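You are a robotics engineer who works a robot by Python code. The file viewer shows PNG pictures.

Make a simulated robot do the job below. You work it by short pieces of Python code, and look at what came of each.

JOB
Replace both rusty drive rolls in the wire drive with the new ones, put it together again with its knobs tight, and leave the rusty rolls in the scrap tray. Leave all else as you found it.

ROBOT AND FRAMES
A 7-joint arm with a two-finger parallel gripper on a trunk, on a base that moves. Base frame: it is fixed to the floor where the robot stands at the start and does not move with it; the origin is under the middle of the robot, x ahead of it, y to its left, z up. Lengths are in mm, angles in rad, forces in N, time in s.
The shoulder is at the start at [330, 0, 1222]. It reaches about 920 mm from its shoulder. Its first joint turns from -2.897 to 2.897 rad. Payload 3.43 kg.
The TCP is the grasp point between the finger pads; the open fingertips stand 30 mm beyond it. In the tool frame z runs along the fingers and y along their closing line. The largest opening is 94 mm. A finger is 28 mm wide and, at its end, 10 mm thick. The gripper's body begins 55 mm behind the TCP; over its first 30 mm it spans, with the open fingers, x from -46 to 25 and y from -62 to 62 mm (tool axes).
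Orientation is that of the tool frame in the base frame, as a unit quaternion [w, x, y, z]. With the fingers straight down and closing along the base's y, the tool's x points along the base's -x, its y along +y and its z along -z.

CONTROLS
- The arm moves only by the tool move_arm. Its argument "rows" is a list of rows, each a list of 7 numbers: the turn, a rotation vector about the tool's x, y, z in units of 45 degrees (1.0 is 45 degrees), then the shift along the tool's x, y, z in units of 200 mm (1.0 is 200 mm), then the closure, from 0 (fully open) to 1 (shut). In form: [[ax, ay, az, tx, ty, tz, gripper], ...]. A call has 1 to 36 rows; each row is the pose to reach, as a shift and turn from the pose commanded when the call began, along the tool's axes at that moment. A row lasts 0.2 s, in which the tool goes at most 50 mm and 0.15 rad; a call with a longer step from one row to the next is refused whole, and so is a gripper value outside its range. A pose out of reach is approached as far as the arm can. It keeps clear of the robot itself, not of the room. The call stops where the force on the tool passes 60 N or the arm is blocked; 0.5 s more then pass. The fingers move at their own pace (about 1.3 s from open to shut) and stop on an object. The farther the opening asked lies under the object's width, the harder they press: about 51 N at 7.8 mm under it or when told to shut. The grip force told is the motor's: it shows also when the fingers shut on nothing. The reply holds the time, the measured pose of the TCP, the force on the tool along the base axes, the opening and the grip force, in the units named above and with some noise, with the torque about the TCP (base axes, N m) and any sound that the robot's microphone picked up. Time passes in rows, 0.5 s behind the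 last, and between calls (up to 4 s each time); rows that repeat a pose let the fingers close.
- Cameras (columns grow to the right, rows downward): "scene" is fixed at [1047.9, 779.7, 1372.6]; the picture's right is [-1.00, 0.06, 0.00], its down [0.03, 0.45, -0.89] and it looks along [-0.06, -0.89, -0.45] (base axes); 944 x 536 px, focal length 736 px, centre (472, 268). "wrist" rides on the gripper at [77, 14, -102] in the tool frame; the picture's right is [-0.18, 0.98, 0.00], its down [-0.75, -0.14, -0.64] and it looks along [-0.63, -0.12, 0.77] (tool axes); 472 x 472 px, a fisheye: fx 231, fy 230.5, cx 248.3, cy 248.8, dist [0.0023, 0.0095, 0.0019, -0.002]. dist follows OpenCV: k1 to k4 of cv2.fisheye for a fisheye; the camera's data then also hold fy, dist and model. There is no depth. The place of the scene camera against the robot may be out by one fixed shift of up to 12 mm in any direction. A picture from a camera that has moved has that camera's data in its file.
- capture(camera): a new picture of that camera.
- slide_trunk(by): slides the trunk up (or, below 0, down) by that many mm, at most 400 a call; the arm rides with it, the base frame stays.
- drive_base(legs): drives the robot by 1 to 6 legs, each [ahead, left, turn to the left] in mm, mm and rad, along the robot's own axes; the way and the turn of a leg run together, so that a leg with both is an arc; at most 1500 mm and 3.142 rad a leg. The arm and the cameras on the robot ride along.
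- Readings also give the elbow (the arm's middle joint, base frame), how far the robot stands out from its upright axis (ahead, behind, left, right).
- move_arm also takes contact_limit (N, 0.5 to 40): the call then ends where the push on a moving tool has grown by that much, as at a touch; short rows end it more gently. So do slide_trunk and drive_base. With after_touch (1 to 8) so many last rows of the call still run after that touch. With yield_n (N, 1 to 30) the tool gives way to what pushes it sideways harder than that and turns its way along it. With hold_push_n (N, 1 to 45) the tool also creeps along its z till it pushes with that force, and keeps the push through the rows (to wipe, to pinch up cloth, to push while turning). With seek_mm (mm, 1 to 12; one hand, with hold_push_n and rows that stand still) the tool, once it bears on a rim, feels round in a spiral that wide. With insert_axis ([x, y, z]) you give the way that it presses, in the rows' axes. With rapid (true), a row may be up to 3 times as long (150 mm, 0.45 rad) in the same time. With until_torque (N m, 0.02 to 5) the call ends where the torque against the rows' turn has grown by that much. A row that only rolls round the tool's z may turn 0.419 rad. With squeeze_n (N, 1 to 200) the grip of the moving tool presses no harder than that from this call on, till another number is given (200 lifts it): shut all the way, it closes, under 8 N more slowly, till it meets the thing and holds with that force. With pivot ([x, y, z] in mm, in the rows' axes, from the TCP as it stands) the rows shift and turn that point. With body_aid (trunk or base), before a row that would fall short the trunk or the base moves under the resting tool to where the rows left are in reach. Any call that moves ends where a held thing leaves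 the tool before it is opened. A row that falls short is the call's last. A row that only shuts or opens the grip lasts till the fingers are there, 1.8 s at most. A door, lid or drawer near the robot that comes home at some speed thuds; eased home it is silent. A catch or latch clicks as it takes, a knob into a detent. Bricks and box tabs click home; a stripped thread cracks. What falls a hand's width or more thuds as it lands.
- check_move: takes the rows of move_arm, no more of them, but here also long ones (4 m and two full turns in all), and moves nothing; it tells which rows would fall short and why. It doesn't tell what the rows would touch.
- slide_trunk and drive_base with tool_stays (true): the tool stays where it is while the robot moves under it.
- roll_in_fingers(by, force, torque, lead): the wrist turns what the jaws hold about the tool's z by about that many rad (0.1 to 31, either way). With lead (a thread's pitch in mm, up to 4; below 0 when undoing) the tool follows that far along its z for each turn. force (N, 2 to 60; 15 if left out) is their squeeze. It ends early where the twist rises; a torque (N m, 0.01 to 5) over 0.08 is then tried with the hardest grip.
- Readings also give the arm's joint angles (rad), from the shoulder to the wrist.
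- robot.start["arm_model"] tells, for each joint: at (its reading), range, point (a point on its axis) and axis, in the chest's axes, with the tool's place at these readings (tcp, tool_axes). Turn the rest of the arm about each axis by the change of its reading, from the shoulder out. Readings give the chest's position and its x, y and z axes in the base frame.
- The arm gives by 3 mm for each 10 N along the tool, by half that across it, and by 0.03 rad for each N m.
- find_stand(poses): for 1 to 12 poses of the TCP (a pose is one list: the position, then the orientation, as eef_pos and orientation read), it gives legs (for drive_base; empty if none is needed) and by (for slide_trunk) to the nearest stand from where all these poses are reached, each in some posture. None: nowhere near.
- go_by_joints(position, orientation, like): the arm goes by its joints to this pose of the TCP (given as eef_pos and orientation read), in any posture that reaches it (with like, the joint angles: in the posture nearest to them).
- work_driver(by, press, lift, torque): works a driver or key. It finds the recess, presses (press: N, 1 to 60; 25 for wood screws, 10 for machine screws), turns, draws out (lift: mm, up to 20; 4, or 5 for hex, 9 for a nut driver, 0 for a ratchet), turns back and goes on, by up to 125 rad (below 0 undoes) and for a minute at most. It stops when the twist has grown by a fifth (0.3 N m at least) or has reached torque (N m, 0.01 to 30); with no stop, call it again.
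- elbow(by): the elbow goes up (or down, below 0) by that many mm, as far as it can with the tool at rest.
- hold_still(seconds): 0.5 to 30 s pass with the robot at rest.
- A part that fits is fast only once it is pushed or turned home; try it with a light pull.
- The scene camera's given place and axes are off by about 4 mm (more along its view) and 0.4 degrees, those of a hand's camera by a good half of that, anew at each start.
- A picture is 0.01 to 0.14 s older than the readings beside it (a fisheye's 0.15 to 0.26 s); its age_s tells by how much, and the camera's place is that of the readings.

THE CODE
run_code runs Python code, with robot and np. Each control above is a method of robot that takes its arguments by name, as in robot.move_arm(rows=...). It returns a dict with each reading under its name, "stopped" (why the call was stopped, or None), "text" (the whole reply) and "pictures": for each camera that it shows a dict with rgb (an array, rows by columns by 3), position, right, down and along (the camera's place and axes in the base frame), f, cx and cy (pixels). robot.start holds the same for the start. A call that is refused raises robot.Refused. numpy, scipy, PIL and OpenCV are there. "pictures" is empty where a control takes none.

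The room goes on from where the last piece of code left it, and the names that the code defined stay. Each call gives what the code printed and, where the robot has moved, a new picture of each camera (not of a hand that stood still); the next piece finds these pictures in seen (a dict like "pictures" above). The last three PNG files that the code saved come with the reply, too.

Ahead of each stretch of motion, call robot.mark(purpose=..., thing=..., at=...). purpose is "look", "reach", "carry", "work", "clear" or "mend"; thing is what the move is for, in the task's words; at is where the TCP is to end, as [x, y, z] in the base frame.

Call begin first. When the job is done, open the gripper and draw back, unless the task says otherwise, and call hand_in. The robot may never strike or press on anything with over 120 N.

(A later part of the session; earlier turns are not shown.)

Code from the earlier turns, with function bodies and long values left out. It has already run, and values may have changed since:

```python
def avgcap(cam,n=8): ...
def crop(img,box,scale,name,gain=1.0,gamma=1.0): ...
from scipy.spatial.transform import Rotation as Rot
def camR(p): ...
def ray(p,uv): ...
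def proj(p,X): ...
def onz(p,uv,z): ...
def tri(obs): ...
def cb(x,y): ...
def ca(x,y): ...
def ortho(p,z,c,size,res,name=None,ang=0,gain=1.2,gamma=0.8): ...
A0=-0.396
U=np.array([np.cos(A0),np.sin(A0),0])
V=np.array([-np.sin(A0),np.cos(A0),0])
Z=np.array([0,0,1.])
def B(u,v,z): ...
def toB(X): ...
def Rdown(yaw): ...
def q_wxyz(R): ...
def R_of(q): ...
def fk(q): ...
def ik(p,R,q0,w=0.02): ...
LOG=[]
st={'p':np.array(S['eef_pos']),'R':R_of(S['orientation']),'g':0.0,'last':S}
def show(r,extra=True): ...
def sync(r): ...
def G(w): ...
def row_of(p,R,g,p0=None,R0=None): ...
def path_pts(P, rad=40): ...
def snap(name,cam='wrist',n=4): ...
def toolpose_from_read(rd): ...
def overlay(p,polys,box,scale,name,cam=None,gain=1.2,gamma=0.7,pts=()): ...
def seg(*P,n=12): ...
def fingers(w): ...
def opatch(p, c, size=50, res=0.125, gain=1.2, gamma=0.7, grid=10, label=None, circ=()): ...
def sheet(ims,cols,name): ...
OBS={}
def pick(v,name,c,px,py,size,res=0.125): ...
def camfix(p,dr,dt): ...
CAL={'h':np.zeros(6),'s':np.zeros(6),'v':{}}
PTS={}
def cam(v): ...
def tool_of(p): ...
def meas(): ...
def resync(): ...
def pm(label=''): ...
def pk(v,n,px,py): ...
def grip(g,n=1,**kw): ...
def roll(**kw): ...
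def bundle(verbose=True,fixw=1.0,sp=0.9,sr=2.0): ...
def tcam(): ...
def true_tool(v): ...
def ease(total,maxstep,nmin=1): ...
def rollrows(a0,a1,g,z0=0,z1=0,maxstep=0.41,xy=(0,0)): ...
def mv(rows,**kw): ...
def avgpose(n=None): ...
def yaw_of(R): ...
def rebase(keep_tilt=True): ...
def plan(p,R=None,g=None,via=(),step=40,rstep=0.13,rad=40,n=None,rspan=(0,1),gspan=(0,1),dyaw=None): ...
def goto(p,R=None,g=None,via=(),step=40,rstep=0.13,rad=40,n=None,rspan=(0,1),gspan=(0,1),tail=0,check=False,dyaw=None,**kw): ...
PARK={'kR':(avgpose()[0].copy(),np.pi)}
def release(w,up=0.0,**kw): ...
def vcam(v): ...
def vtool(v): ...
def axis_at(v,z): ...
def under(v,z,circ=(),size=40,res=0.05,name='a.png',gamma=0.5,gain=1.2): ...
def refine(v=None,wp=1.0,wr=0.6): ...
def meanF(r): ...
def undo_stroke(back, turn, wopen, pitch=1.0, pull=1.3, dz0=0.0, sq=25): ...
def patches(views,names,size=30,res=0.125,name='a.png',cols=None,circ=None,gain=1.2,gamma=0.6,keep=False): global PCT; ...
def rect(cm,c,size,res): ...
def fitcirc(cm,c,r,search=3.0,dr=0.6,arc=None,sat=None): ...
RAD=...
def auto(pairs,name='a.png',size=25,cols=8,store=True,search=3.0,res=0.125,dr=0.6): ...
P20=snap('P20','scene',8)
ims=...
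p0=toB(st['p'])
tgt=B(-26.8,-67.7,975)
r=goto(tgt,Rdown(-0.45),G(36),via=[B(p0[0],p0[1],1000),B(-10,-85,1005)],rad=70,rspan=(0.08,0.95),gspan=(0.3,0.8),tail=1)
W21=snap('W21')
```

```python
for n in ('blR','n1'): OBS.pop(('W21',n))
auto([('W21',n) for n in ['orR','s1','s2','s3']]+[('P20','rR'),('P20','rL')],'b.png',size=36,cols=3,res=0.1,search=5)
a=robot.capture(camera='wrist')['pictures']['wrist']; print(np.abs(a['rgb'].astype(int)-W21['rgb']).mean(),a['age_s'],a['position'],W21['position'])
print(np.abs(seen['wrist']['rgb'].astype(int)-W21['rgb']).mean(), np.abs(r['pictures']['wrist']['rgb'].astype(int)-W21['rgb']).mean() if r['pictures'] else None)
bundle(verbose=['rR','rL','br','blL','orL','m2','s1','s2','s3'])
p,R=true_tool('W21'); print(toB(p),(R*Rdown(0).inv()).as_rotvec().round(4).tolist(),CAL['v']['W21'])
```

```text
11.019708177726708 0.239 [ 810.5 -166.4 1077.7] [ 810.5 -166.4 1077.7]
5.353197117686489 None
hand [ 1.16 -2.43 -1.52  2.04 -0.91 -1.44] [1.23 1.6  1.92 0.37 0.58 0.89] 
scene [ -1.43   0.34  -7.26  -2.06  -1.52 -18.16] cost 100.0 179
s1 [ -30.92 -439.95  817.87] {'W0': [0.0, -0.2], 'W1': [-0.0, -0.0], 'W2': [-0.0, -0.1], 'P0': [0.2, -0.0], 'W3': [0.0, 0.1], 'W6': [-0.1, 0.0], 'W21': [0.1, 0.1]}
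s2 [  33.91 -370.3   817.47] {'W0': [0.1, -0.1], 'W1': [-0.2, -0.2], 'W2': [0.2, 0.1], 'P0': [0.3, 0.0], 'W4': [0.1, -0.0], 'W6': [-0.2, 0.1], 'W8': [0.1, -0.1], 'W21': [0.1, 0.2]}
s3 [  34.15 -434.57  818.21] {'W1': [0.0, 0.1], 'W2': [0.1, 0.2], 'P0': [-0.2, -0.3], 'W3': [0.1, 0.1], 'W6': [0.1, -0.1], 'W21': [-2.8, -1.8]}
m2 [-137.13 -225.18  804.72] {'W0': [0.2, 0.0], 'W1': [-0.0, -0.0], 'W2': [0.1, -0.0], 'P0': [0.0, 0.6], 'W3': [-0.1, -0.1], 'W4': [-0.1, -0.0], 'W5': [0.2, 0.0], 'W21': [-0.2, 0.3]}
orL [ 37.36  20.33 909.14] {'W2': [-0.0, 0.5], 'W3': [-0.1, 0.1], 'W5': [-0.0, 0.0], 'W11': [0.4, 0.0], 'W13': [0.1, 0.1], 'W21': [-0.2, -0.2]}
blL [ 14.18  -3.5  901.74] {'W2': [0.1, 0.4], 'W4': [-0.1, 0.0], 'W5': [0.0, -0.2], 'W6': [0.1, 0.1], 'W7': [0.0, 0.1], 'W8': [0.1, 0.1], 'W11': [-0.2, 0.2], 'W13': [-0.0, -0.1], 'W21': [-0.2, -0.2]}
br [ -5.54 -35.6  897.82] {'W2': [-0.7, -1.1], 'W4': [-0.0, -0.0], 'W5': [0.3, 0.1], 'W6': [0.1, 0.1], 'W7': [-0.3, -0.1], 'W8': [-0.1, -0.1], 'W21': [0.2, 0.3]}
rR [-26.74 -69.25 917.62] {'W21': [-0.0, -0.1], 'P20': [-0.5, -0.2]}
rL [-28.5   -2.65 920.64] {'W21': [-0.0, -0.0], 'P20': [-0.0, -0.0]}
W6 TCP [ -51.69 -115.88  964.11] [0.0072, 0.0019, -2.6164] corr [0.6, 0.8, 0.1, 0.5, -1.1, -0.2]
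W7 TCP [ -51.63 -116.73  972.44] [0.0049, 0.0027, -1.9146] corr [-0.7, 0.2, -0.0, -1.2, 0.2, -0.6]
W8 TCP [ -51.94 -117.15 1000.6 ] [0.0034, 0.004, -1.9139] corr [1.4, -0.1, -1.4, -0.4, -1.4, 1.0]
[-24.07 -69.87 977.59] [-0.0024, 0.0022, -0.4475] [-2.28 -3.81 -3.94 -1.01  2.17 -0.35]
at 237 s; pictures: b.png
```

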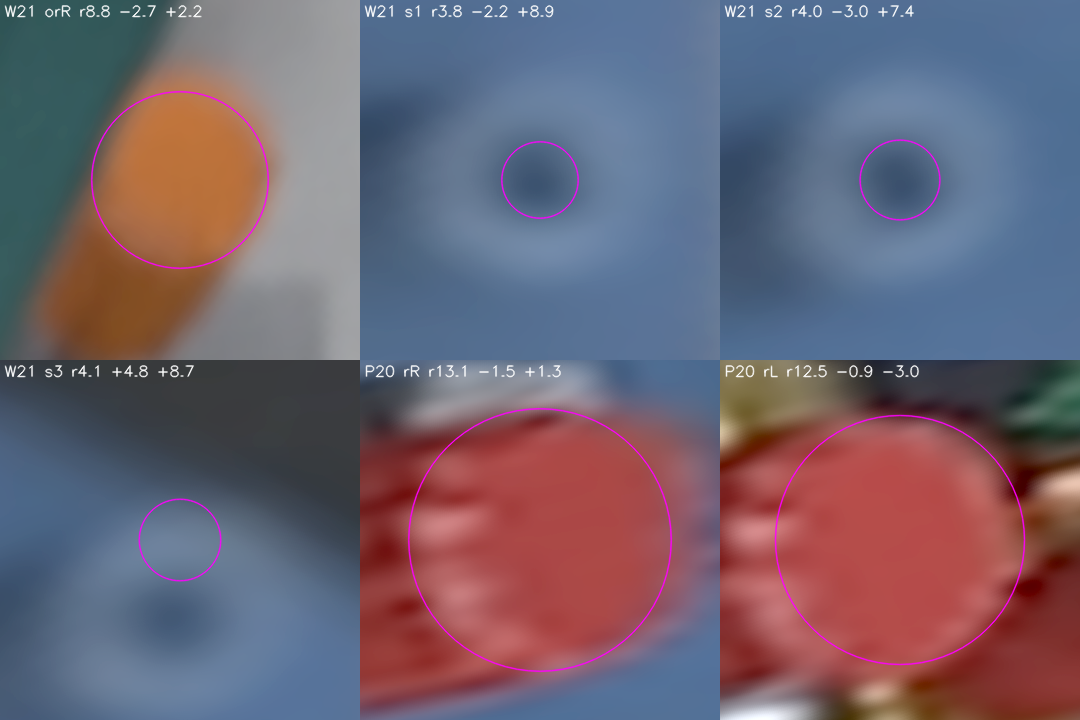

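```python
for k in [('W21','s3'),('W21','orR'),('P20','rR'),('P20','rL')]: OBS.pop(k)
def still(t=0.5):
    r=robot.hold_still(seconds=t); st['last']=r; show(r); return r
still(); W22=snap('W22'); pm()
auto([('W22',n) for n in ['rR','rL','br','blL','m2','orL','s1','s2']],'b.png',size=36,cols=4,res=0.1)
for n in ['rR','rL','br','blL','m2','orL','s1','s2']: print(n,OBS[('W22',n)]-OBS[('W21',n)])
```

```text
t=237.6 B=[-25.34 -69.02 977.3 ] rot=[0.004, -0.001, -0.449] F=[0.7, -0.2, -0.1] T=[0.0, 0.01, 0.02] w=34.7 gf=0.0 stop=None
    mean force: [-0.09, -0.05, -0.12]
    joint angles: [-0.574, 1.491, 1.655, 2.344, 1.686, 1.571, 2.213]
   cam-based TCP  [-24.33 -67.66 976.  ] [0.0038, -0.0001, -0.4472]
rR [-0.81  2.55]
rL [-1.62  2.01]
br [-1.21  2.3 ]
blL [-1.38  1.98]
m2 [-1.7   2.26]
orL [-1.09  1.87]
s1 [-0.77  2.33]
s2 [-0.85  2.15]
at 238 s; pictures: scene, wrist, b.png
```

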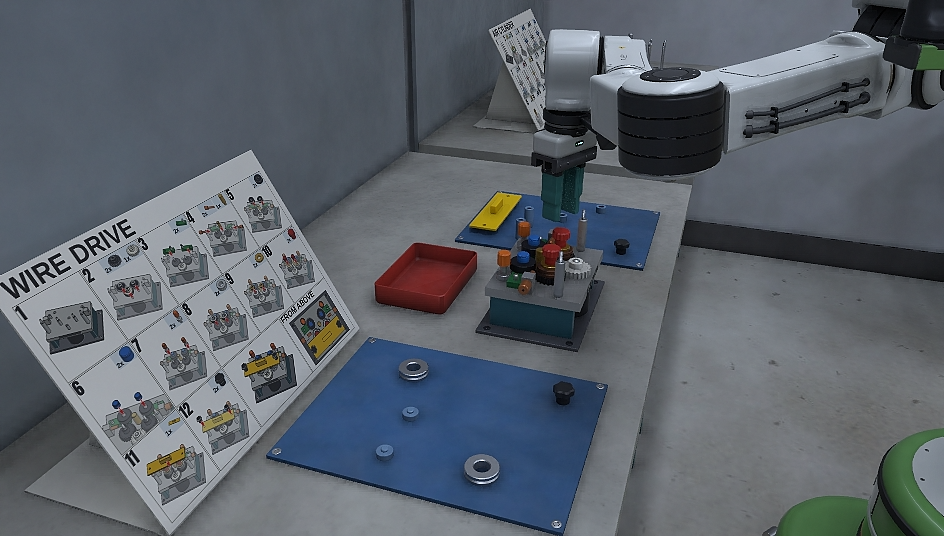

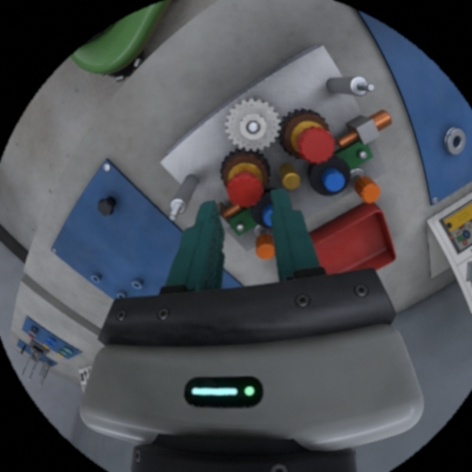

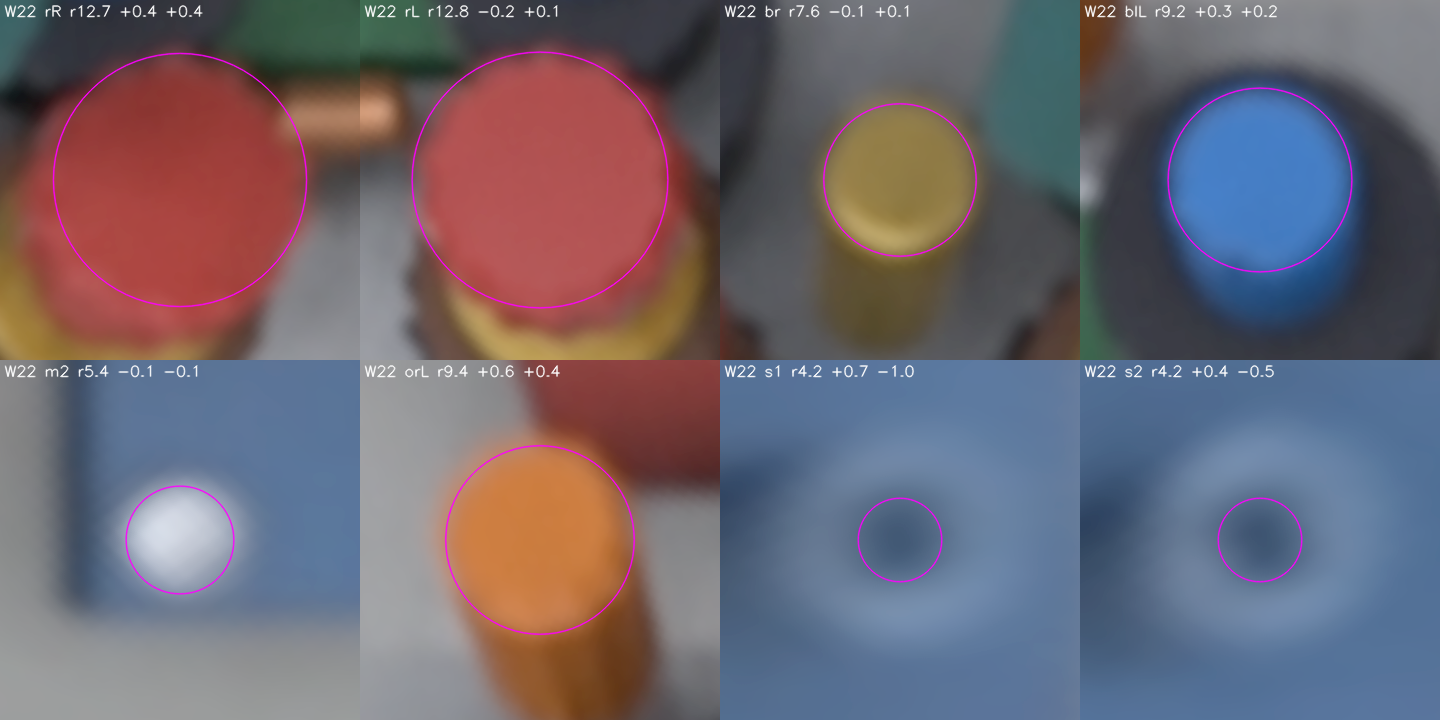

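```python
for k in [k for k in OBS if k[0]=='W21']: OBS.pop(k)
CAL['v'].pop('W21',None)
for n in ('rR','rL'): print(n,toB(onz(vcam('W22'),OBS[('W22',n)],919)))
refine('W22',wr=0.5)
tgt=B(-27.2,-68.0,936.5)
robot.mark(purpose='reach',thing='right red knob',at=tgt.tolist())
r=goto(tgt,Rdown(-0.45),G(35),step=16,tail=2)
W23=snap('W23'); under('W23',919,(12.8,),36,0.06);
```

```text
rR [-26.85 -68.46 919.  ]
rL [-28.09  -2.39 919.  ]
t=238.7 B=[-25.37 -69.46 936.2 ] rot=[0.004, 0.001, -0.447] F=[-0.2, -0.1, -0.2] T=[0.0, 0.0, 0.01] w=34.7 gf=0.0 stop=None
    mean force: [-0.11, 0.29, -0.19]
    joint angles: [-0.576, 1.438, 1.759, 2.327, 1.796, 1.531, 2.217]
    joints allow a turn about the tool's z of: [0.698, -5.236]
    err [ 1.3  -0.87 -0.9 ]
W23 axis at [-25.9  -68.83 919.  ] TCP [-25.9  -68.87 935.6 ]
at 239 s; pictures: scene, wrist, a.png
```

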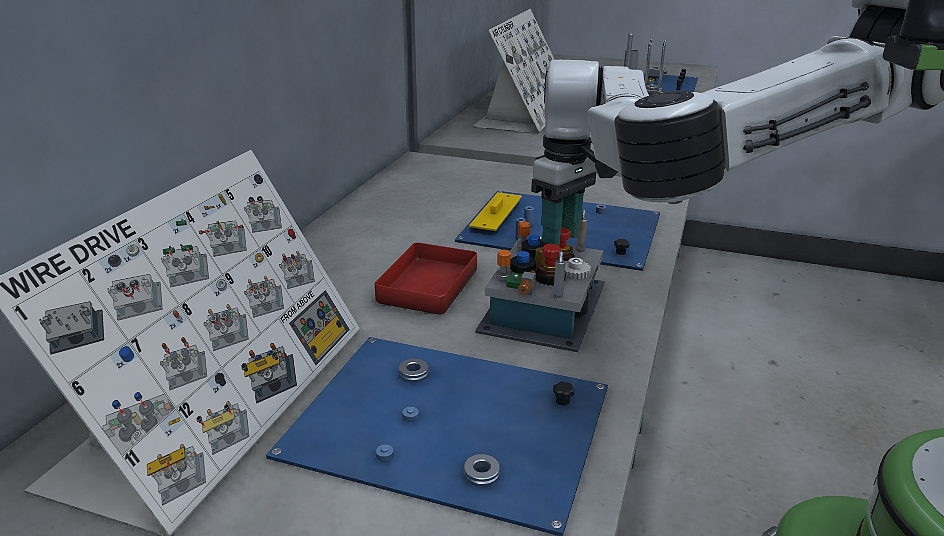

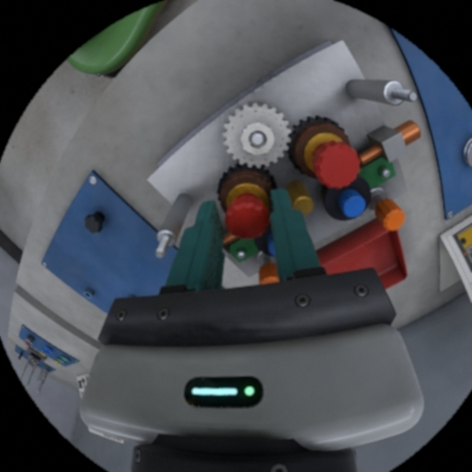

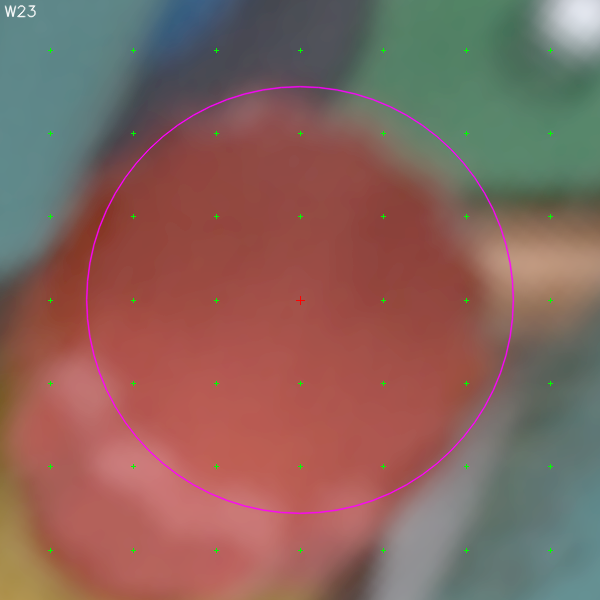

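```python
def shift_rows(d,g):  # d in bench axes
    t=st['R'].inv().apply(d[0]*U+d[1]*V+d[2]*Z)/200; return [0,0,0]+list(t)+[g]
robot.mark(purpose='work',thing='right red knob',at=B(-27.2,-67.5,936.5).tolist())
r=mv([shift_rows((-1.2,1.3,0.8),st['g']),shift_rows((-1.2,1.3,0.8),1.0)],squeeze_n=40); pm()
r=mv([[0,0,-0.03/(np.pi/4),0,0,0,1],[0,0,-0.06/(np.pi/4),0,0,0,1]]); pm()
```

```text
t=240.1 B=[-28.33 -67.56 937.5 ] rot=[0.001, 0.004, -0.449] F=[-0.8, -0.4, 0.1] T=[0.07, -0.1, -0.06] w=25.6 gf=40.0 stop=None
    joint angles: [-0.585, 1.438, 1.758, 2.334, 1.794, 1.527, 2.218]
    joints allow a turn about the tool's z of: [0.698, -5.236]
   cam-based TCP  [-27.36 -66.97 936.65] [-0.001, 0.002, -0.4488]
t=240.8 B=[-28.33 -67.56 937.6 ] rot=[0.0, 0.0, -0.401] F=[2.8, -4.6, 0.3] T=[0.06, 0.01, -0.1] w=25.6 gf=39.1 stop=None
    joint angles: [-0.586, 1.436, 1.758, 2.335, 1.796, 1.531, 2.171]
    joints allow a turn about the tool's z of: [0.873, -5.236]
   cam-based TCP  [-28.71 -67.22 936.79] [-0.001, 0.0012, -0.3991]
at 241 s; pictures: scene, wrist
```

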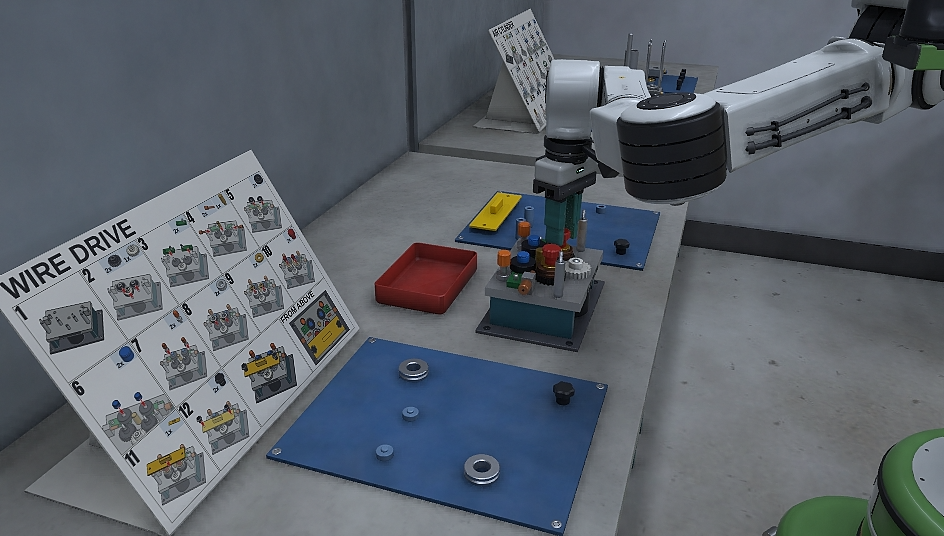

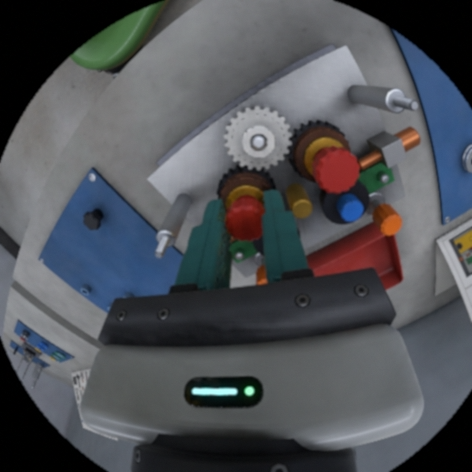

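```python
r=mv([[0,0,-0.07/(np.pi/4),0,0,0,1],[0,0,-0.14/(np.pi/4),0,0,0,1]])
rows=rollrows(0,-4.51,1.0,0,-(0.75+1.3)); rows+=[rows[-1]]*2
r=mv(rows); pm(); W24=snap('W24')
```

```text
t=241.6 B=[-28.43 -67.6  937.6 ] rot=[-0.002, 0.0, -0.258] F=[-0.5, -5.9, -0.3] T=[0.06, -0.01, -0.06] w=25.6 gf=39.2 stop=None
    joint angles: [-0.59, 1.41, 1.751, 2.334, 1.81, 1.552, 2.035]
    joints allow a turn about the tool's z of: [1.047, -5.061]
t=244.6 B=[-27.11 -67.37 938.5 ] rot=[-0.001, -0.005, -2.024] F=[4.7, -4.9, -3.1] T=[0.03, 0.0, -0.02] w=25.6 gf=40.1 stop=None
    mean force: [4.87, -4.0, -3.04]
    joint angles: [-0.604, 1.272, 1.677, 2.33, 1.862, 1.696, -2.445]
    joints allow a turn about the tool's z of: [5.411, -0.524]
   cam-based TCP  [-27.41 -67.29 937.32] [-0.0019, -0.0035, -2.0267]
at 245 s; pictures: scene, wrist
```

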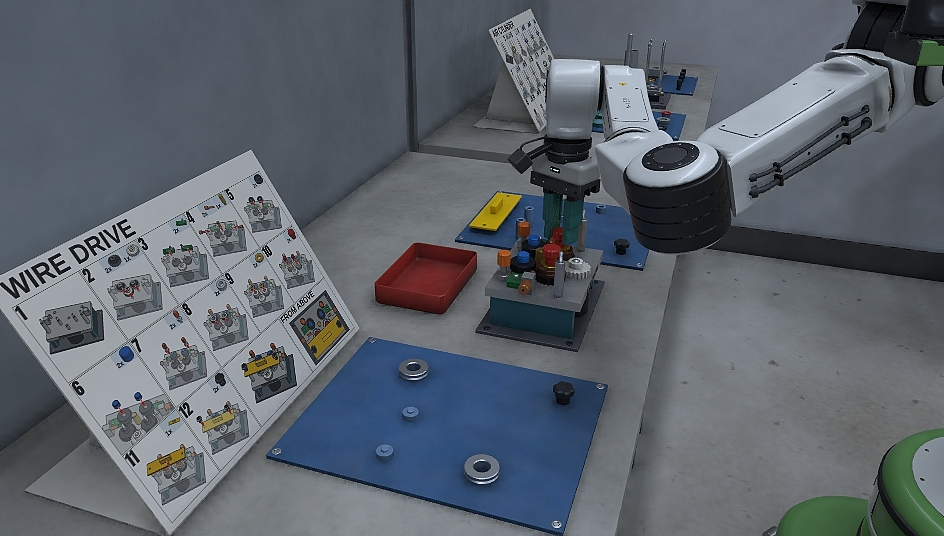

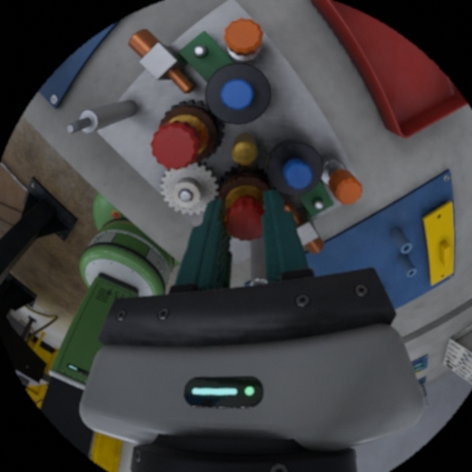

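```python
def brief(r):
    F=meanF(r); print(f"  t={r['clock']} B={toB(r['eef_pos'])} F(uvz)={np.array([F@U,F@V,F[2]])} T={r['torque']} w={r['gripper_width']} q6={r['joint angles'][5]} q7={r['joint angles'][6]} elbow z={r['elbow'][2]} stop={r['stopped']}")
    for l in r['text'].split('\n'):
        if 'sound' in l or 'heard' in l: print('     ',l)
def mq(rows,**kw):
    r=robot.move_arm(rows=rows,**kw); st['last']=r; st['g']=rows[-1][6]; LOG.append({k:v for k,v in r.items() if k!='pictures'})
    if not r['stopped']:
        l=np.array(rows[-1]); st['p']=st['p']+st['R'].apply(l[3:6]*200); st['R']=st['R']*Rot.from_rotvec(l[:3]*np.pi/4)
    else:
        p,R=avgpose(); st['p']=p; st['R']=Rot.from_rotvec([0,0,yaw_of(R)-yaw_of(st['R'])])*st['R']
    return r
def regrip(back,wopen,d=(0,0,0),sq=25):
    s=shift_rows(d,G(wopen)); rows=[s]
    rows+=[[0,0,x[2]]+s[3:] for x in rollrows(0,back,G(wopen))]
    rows.append(rows[-1][:6]+[1.0]); return mq(rows,squeeze_n=sq)
def undo_loop(done,turn=4.712,wopen=34,pull0=1.3,maxn=6,F=None,expect=4.0):
    pull=pull0
    for i in range(maxn):
        F=meanF(st['last']); d=np.clip(np.array([F@U,F@V])*0.1,-0.8,0.8)
        r=regrip(turn,wopen,(d[0],d[1],-pull))
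        if r['stopped']: show(r); return done
        done+=turn/2/np.pi; pull=3.0 if done>expect-0.3 else 1.6
        rows=rollrows(0,-turn,1.0,0,-(turn/2/np.pi+pull)); rows+=[rows[-1]]*3
        r=mq(rows); print('turns',round(done,2)); brief(r)
        if r['stopped'] or meanF(r)[2]>-0.9: break
    return done
robot.mark(purpose='work',thing='right red knob',at=B(-27.2,-67.5,944).tolist())
done=undo_loop(0.75)
```

```text
turns 1.5
  t=252.0 B=[-29.34 -67.22 938.4 ] F(uvz)=[ 3.28 -3.62 -2.16] T=[0.01, 0.0, -0.03] w=25.9 q6=1.681 q7=-2.456 elbow z=1117.1 stop=None
turns 2.25
  t=259.4 B=[-26.72 -66.23 939.6 ] F(uvz)=[ 3.56 -3.32 -3.05] T=[-0.2, -0.02, -0.03] w=25.9 q6=1.676 q7=-2.456 elbow z=1121.3 stop=None
turns 3.0
  t=267.0 B=[-26.81 -66.27 940.1 ] F(uvz)=[ 2.51 -0.   -8.47] T=[0.01, 0.0, -0.03] w=25.8 q6=1.709 q7=-2.443 elbow z=1109.5 stop=None
turns 3.75
  t=274.7 B=[-28.4  -69.21 940.  ] F(uvz)=[-4.3  -2.59 -6.94] T=[-0.02, 0.11, -0.03] w=25.9 q6=1.698 q7=-2.443 elbow z=1113.1 stop=None
turns 4.5
  t=282.3 B=[-28.3  -67.65 944.8 ] F(uvz)=[ 0.39 -0.06 -0.13] T=[-0.03, -0.02, 0.03] w=25.9 q6=1.682 q7=-2.452 elbow z=1122.4 stop=None
at 282 s; pictures: scene, wrist
```

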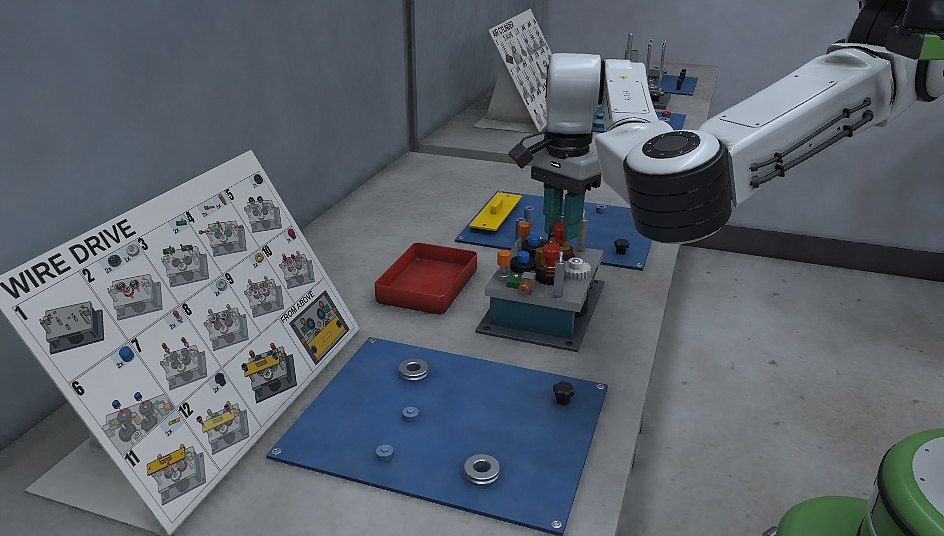

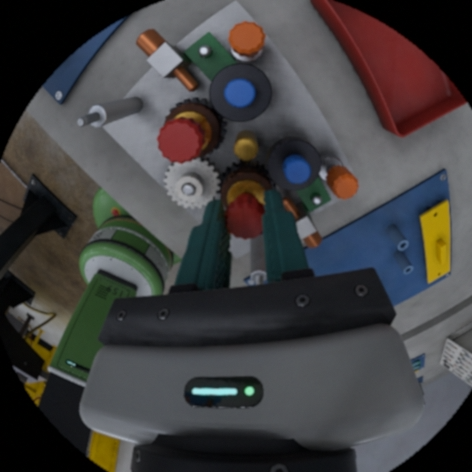

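```python
W25=snap('W25'); refine('W25',wr=0.4)
y0=yaw_of(st['R'])%(2*np.pi); p0=toB(st['p']); print(y0)
robot.mark(purpose='carry',thing='right red knob',at=B(-35,-263,845).tolist())
r=goto(B(-35,-263,853),dyaw=1.9-y0,via=[B(p0[0],p0[1],1010),B(-35,-263,1010)],rad=55,rspan=(0.05,0.95))
r=goto(B(-35,-263,838),step=4,contact_limit=3)
PARK['rR']=(avgpose()[0].copy(),1.9)
W26=snap('W26'); P26=snap('P26','scene',6); crop(P26['rgb'],(490,205,610,305),10,'a.png',1.3,0.65)
```

```text
4.2595451413723575
t=287.2 B=[ -35.34 -262.34  852.3 ] rot=[0.002, -0.0, 1.897] F=[-0.1, -0.7, -0.6] T=[-0.01, 0.02, 0.01] w=25.9 gf=23.1 stop=None
    joint angles: [-0.038, 1.339, 1.916, 2.07, 1.941, 1.393, -0.466]
    joints allow a turn about the tool's z of: [3.665, -2.793]
    err [-0.47  0.15 -0.81]
t=288.5 B=[ -34.52 -261.45  847.2 ] rot=[0.002, -0.0, 1.897] F=[-0.2, -0.6, 0.8] T=[-0.01, 0.01, -0.01] w=25.9 gf=22.9 stop=stopped in row 4: the force on the tool changed by as much as was asked; the commanded pose now lies on the row's line, as far along as the tool got
    joint angles: [-0.038, 1.332, 1.925, 2.061, 1.95, 1.386, -0.464]
    joints allow a turn about the tool's z of: [3.665, -2.793]
    stopped in row 4: the force on the tool changed by as much as was asked; the commanded pose now lies on the row's line, as far along as the tool got
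    err [-0.31  1.84  9.12]
at 288 s; pictures: scene, wrist, a.png
```

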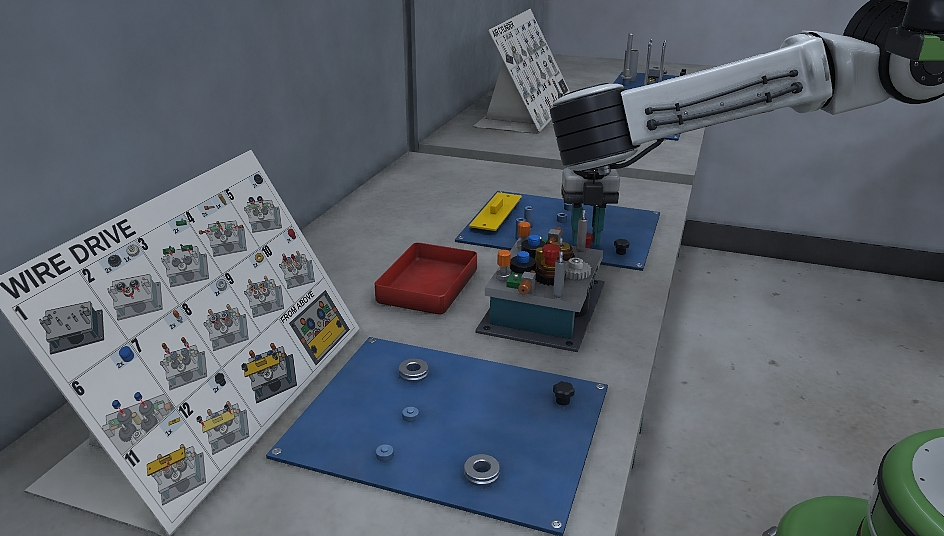

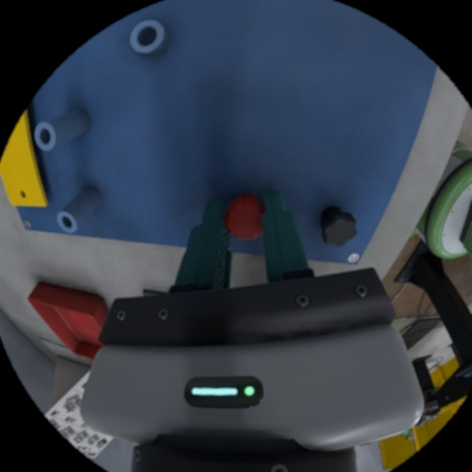

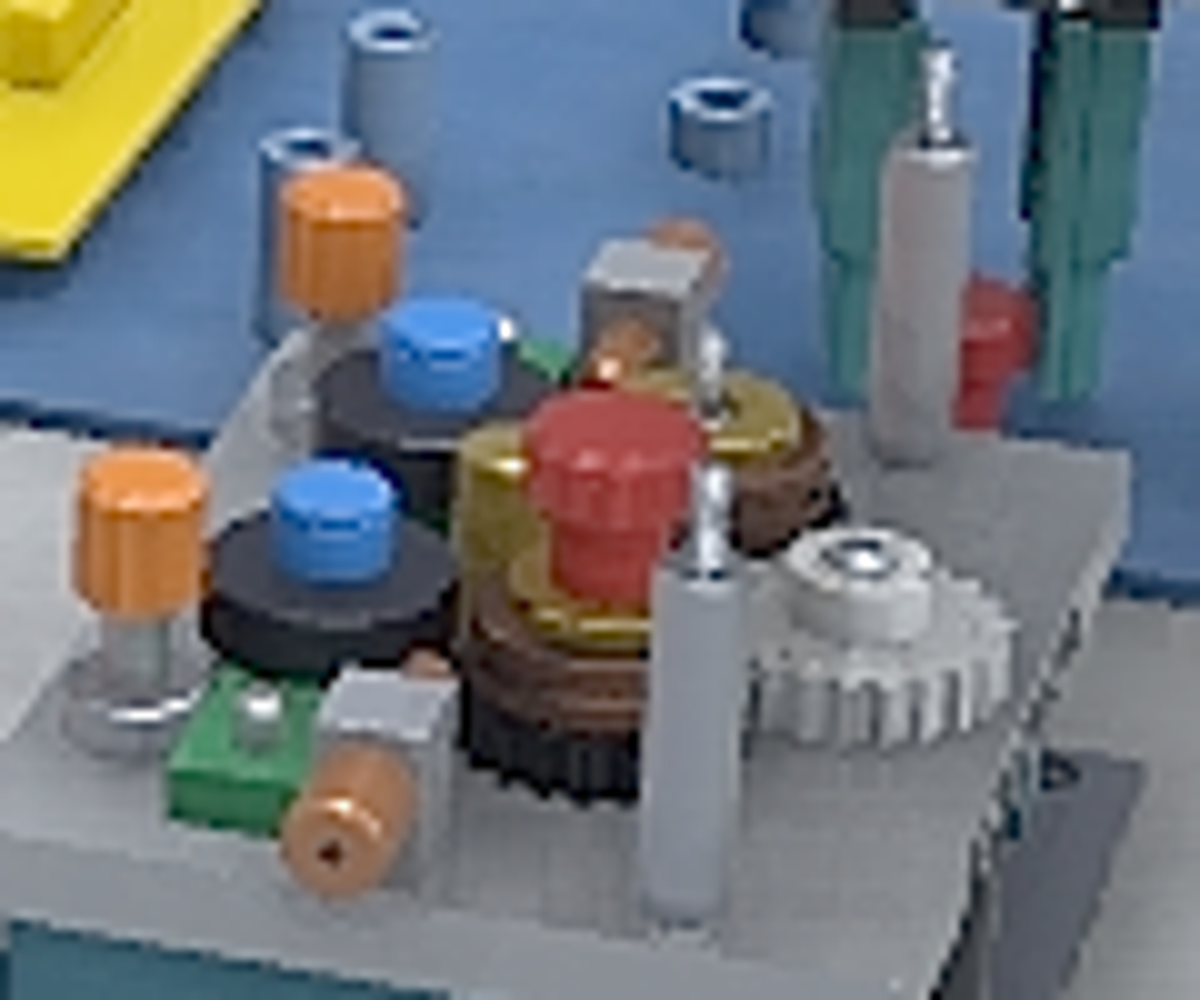

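```python
robot.mark(purpose='clear',thing='right red knob',at=st['p'].tolist())
r=release(36)
W27=snap('W27'); refine('W27',wr=0.4); p0=toB(st['p'])
tgt=B(-27.4,-3.3,936.8)
robot.mark(purpose='reach',thing='left red knob',at=tgt.tolist())
r=goto(tgt,dyaw=-0.62-yaw_of(st['R']),via=[B(p0[0],p0[1],1005),B(-27.4,-3.3,1005)],rad=50,rspan=(0.05,0.88),tail=3)
W28=snap('W28'); under('W28',919,(12.8,),36,0.06); ortho(vcam('W28'),894,B(-25,-45,0),130,0.12,'b.png',A0);
```

```text
t=289.4 B=[ -35.18 -262.48  847.6 ] rot=[0.005, -0.001, 1.897] F=[0.8, 0.3, -0.3] T=[0.02, -0.01, -0.02] w=35.6 gf=0.0 stop=None
    mean force: [-0.03, 0.03, 0.13]
    joint angles: [-0.037, 1.332, 1.927, 2.063, 1.951, 1.386, -0.466]
    joints allow a turn about the tool's z of: [3.665, -2.793]
t=295.2 B=[-25.43  -2.94 936.6 ] rot=[-0.005, -0.003, -0.621] F=[-0.3, 0.6, -0.1] T=[0.02, -0.02, -0.01] w=35.6 gf=0.0 stop=None
    mean force: [-0.06, -0.01, 0.01]
    joint angles: [-0.709, 1.567, 1.852, 2.314, 1.768, 1.365, 2.529]
    joints allow a turn about the tool's z of: [0.524, -5.585]
    err [ 1.58 -0.06 -0.94]
W28 axis at [-25.78  -3.42 919.  ] TCP [-25.82  -3.36 935.86]
at 295 s; pictures: scene, wrist, a.png, b.png
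```

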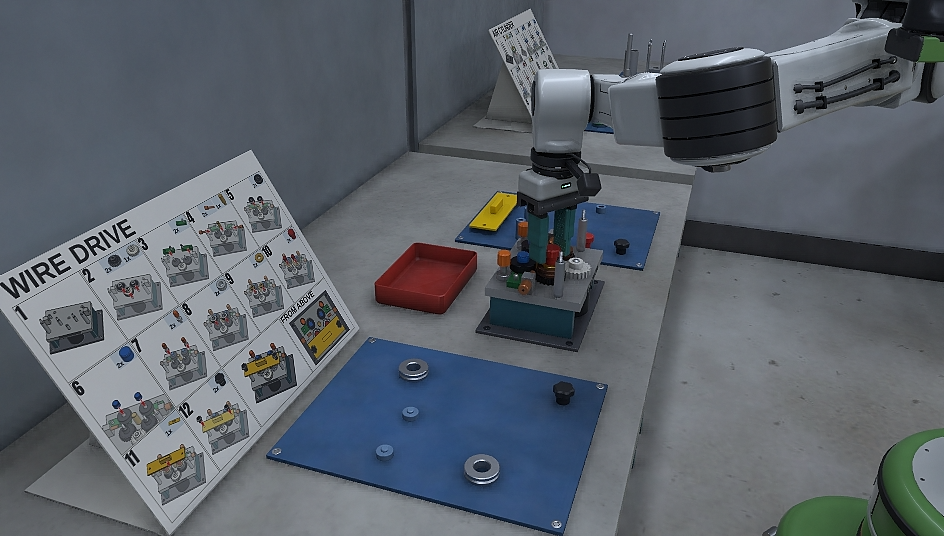

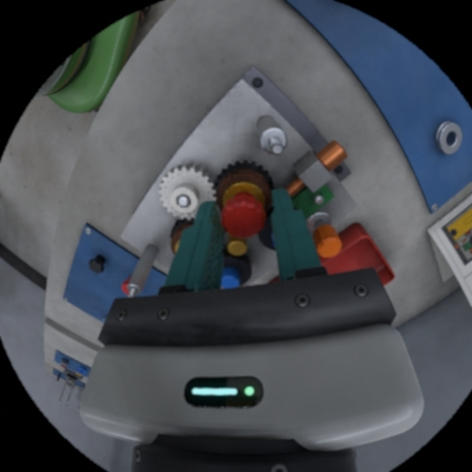

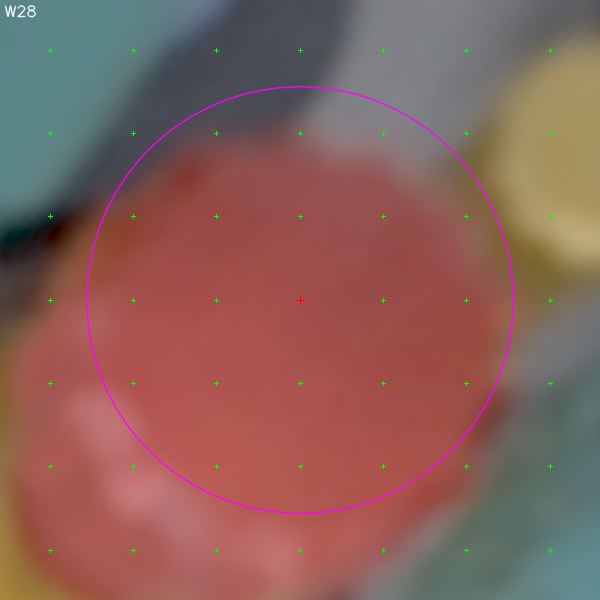

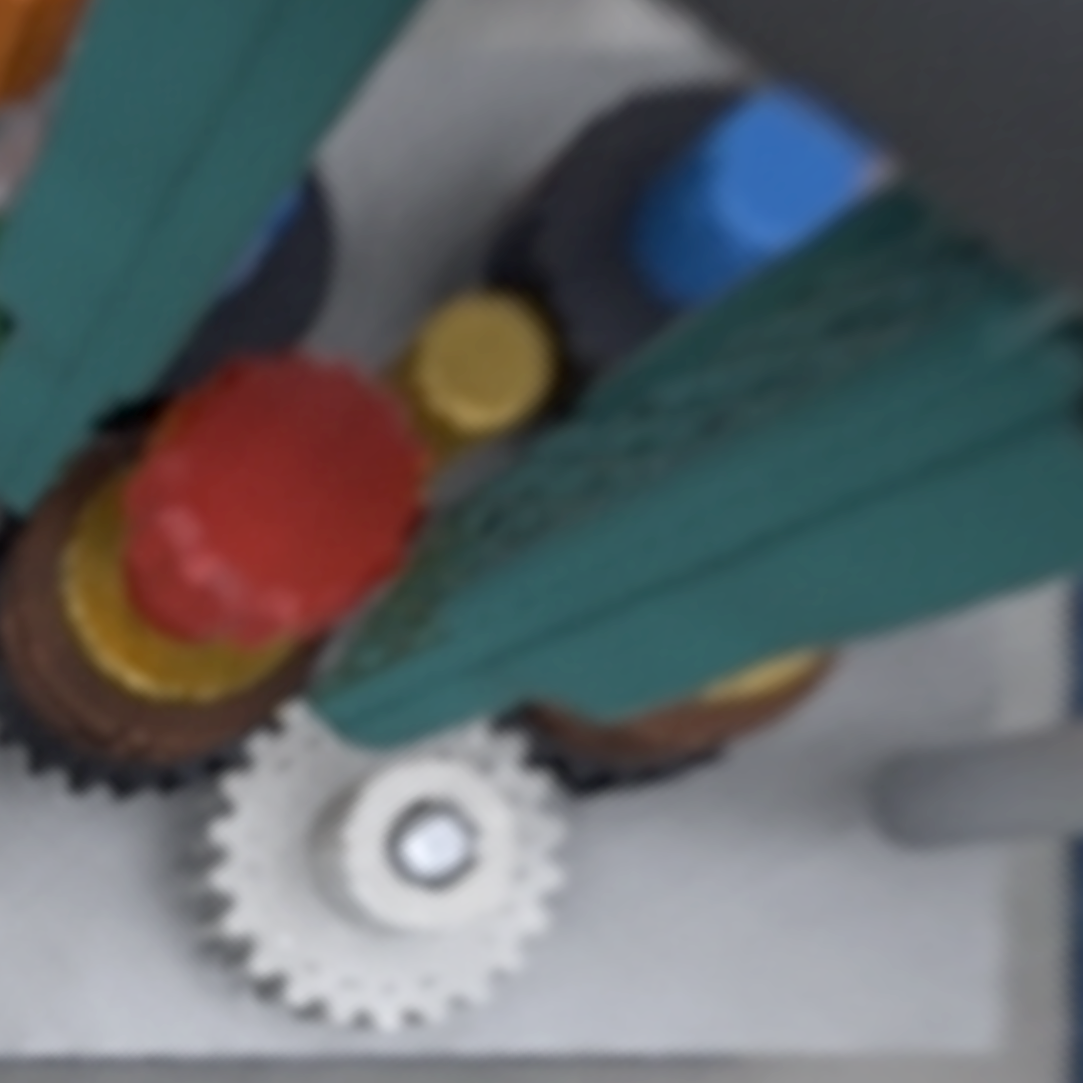

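```python
robot.mark(purpose='work',thing='left red knob',at=B(-27.6,-3.3,944).tolist())
r=mq([shift_rows((-1.7,0.1,0.5),st['g']),shift_rows((-1.7,0.1,0.5),1.0)],squeeze_n=30); brief(r)
rows=rollrows(0,-5.3,1.0,0,-(0.84+1.3)); rows+=[rows[-1]]*3
r=mq(rows); brief(r)
if not r['stopped']: done=undo_loop(5.3/2/np.pi,turn=5.3,maxn=5)
```

```text
t=296.5 B=[-27.38  -3.21 935.5 ] F(uvz)=[-0.44 -0.51  0.5 ] T=[-0.01, 0.0, -0.05] w=25.8 q6=1.363 q7=2.525 elbow z=1217.6 stop=None
  t=300.2 B=[-27.53  -5.44 937.4 ] F(uvz)=[-2.8  -1.15 -3.59] T=[0.09, 0.04, 0.03] w=25.8 q6=1.723 q7=-2.695 elbow z=1104.1 stop=None
turns 1.69
  t=308.4 B=[-27.1   -2.33 937.3 ] F(uvz)=[ 1.8   2.42 -7.61] T=[0.0, -0.13, -0.01] w=26.0 q6=1.719 q7=-2.7 elbow z=1102.9 stop=None
turns 2.53
  t=316.6 B=[-27.91  -2.46 940.5 ] F(uvz)=[-1.28 -1.24 -0.46] T=[0.05, -0.04, 0.02] w=25.6 q6=1.7 q7=-2.704 elbow z=1115.1 stop=None
at 317 s; pictures: scene, wrist
```

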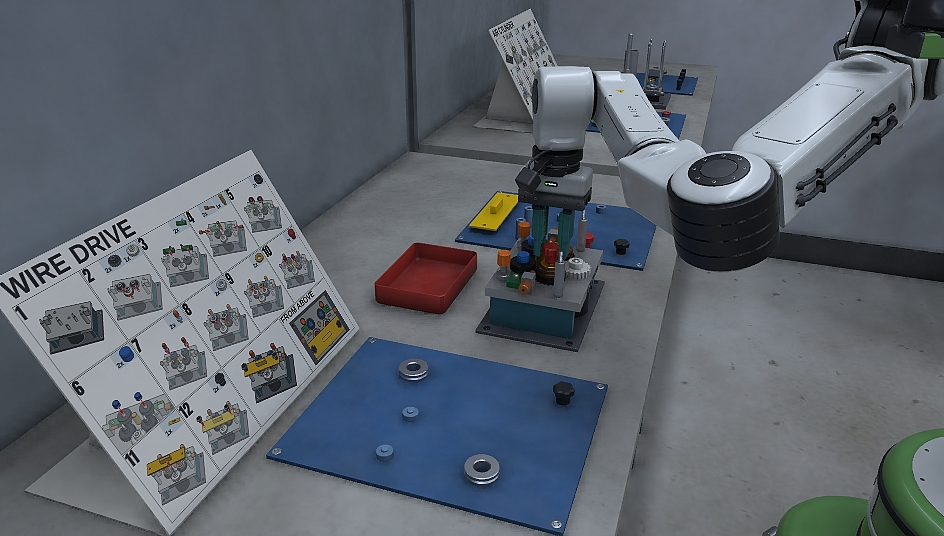

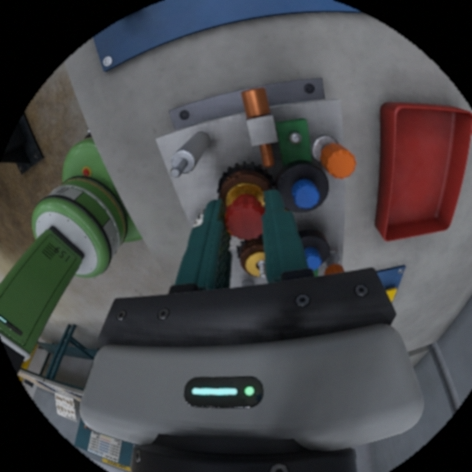

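```python
r=mq([[0,0,0,0,0,-2/200,1.0]]*3); brief(r)
```

```text
t=317.3 B=[-27.91  -2.46 940.5 ] F(uvz)=[ 0.49 -3.15 -5.8 ] T=[-0.03, -0.05, 0.01] w=25.6 q6=1.698 q7=-2.7 elbow z=1113.2 stop=None
at 317 s; pictures: scene, wrist
```

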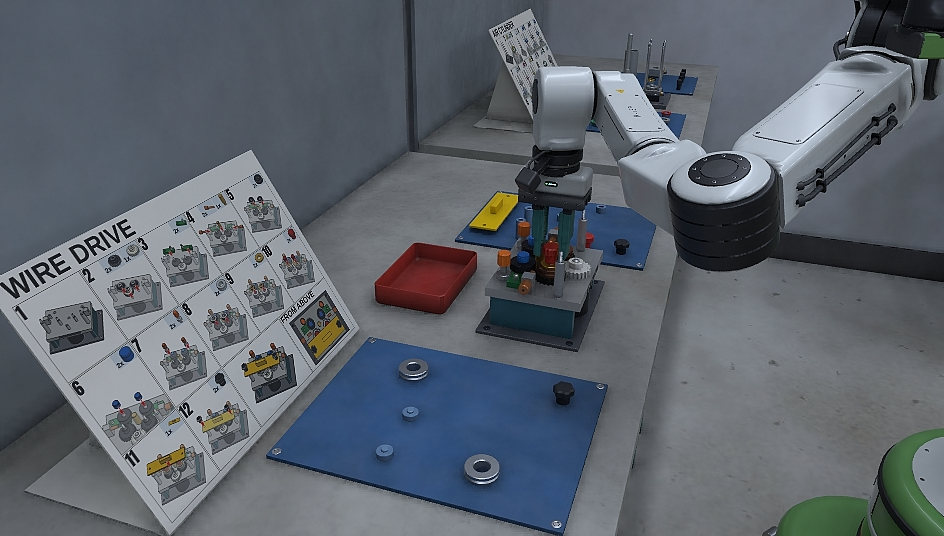

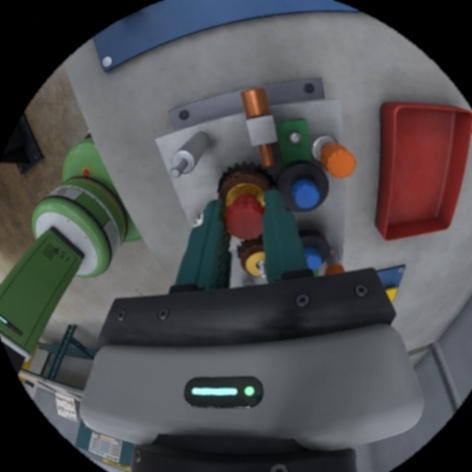

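```python
def undo_loop(done,turn=4.712,wopen=34,pull0=1.3,maxn=6,expect=4.0):
    pull=pull0
    for i in range(maxn):
        F=meanF(st['last']); d=np.clip(np.array([F@U,F@V])*0.07,-0.6,0.6)
        r=regrip(turn,wopen,(d[0],d[1],-pull))
        if r['stopped']: show(r); return done
        done+=turn/2/np.pi; pull=3.5 if done>expect-0.3 else 1.0
        rows=rollrows(0,-turn,1.0,0,-(turn/2/np.pi+pull)); rows+=[rows[-1]]*3
        r=mq(rows); print('turns',round(done,2)); brief(r)
        if r['stopped'] or (done>expect-0.3 and meanF(r)[2]>-0.9): break
    return done
done=undo_loop(done,turn=5.3,pull0=3.2,maxn=3)
W29=snap('W29')
```

```text
turns 3.37
  t=325.7 B=[-28.25  -3.46 940.4 ] F(uvz)=[-1.01 -0.78 -3.29] T=[0.01, 0.06, 0.01] w=26.2 q6=1.696 q7=-2.707 elbow z=1114.6 stop=None
turns 4.22
  t=333.9 B=[-28.06  -3.93 942.5 ] F(uvz)=[ 0.58 -0.05  0.04] T=[-0.01, -0.05, -0.01] w=26.1 q6=1.672 q7=-2.721 elbow z=1124.3 stop=None
at 334 s; pictures: scene, wrist
```

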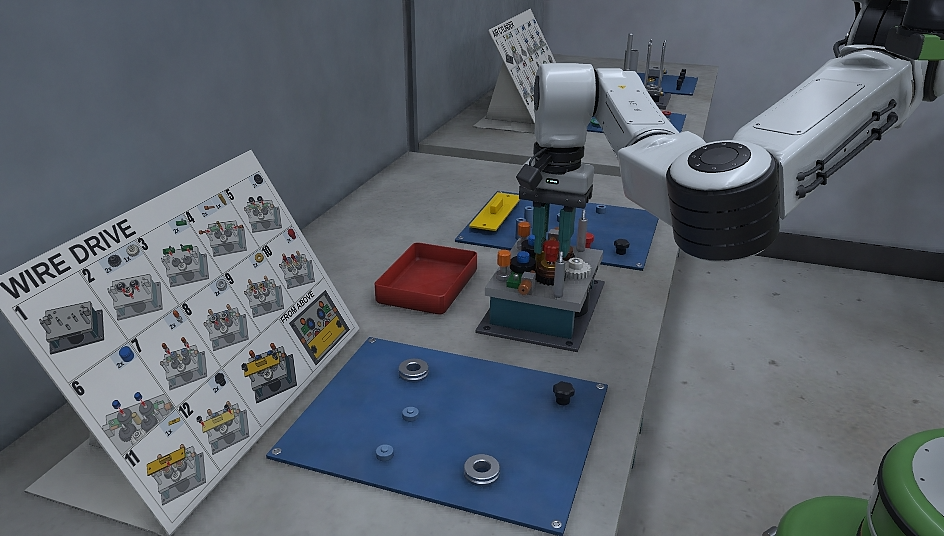

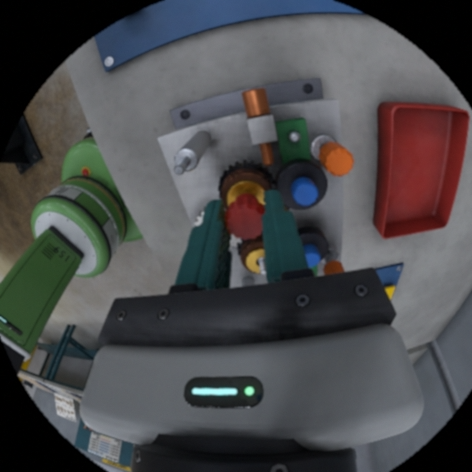

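```python
refine('W29',wr=0.4)
robot.mark(purpose='carry',thing='left red knob',at=B(-35,202,845).tolist())
r=goto(st['p']+Z*10,step=5,contact_limit=10)
assert not r['stopped']
y0=yaw_of(st['R'])%(2*np.pi); p0=toB(st['p']); print(y0)
r=goto(B(-35,202,853),dyaw=2.3-y0,via=[B(p0[0],p0[1],1012),B(-35,202,1012)],rad=50,rspan=(0.03,0.95))
r=goto(B(-35,202,838),step=4,contact_limit=3)
PARK['rL']=(avgpose()[0].copy(),2.3)
W30=snap('W30'); P30=snap('P30','scene',6)
```

```text
t=334.7 B=[-27.74  -3.9  953.7 ] rot=[0.004, -0.003, -1.602] F=[0.0, 0.5, 0.5] T=[0.0, 0.03, 0.0] w=26.1 gf=21.8 stop=None
    joint angles: [-0.752, 1.316, 1.663, 2.332, 1.822, 1.681, -2.723]
    joints allow a turn about the tool's z of: [5.76, -0.349]
    err [1.08 0.68 0.58]
4.681263337295867
t=339.7 B=[-34.02 203.74 852.4 ] rot=[0.003, 0.002, 2.298] F=[0.1, 0.0, 0.3] T=[0.0, -0.02, -0.01] w=25.6 gf=22.5 stop=None
    joint angles: [-1.08, 1.306, 1.869, 1.995, 1.934, 1.421, 0.255]
    joints allow a turn about the tool's z of: [1.745, -3.491]
    err [ 0.69  1.36 -0.02]
t=340.7 B=[-33.77 204.17 852.  ] rot=[0.003, 0.002, 2.298] F=[0.2, -0.6, 1.1] T=[0.01, 0.02, 0.01] w=25.6 gf=22.0 stop=stopped in row 2: the force on the tool changed by as much as was asked; the commanded pose now lies on the row's line, as far along as the tool got
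    joint angles: [-1.079, 1.306, 1.869, 1.993, 1.934, 1.419, 0.257]
    joints allow a turn about the tool's z of: [1.571, -3.491]
    stopped in row 2: the force on the tool changed by as much as was asked; the commanded pose now lies on the row's line, as far along as the tool got
    err [ 0.92  1.73 14.53]
at 341 s; pictures: scene, wrist
```

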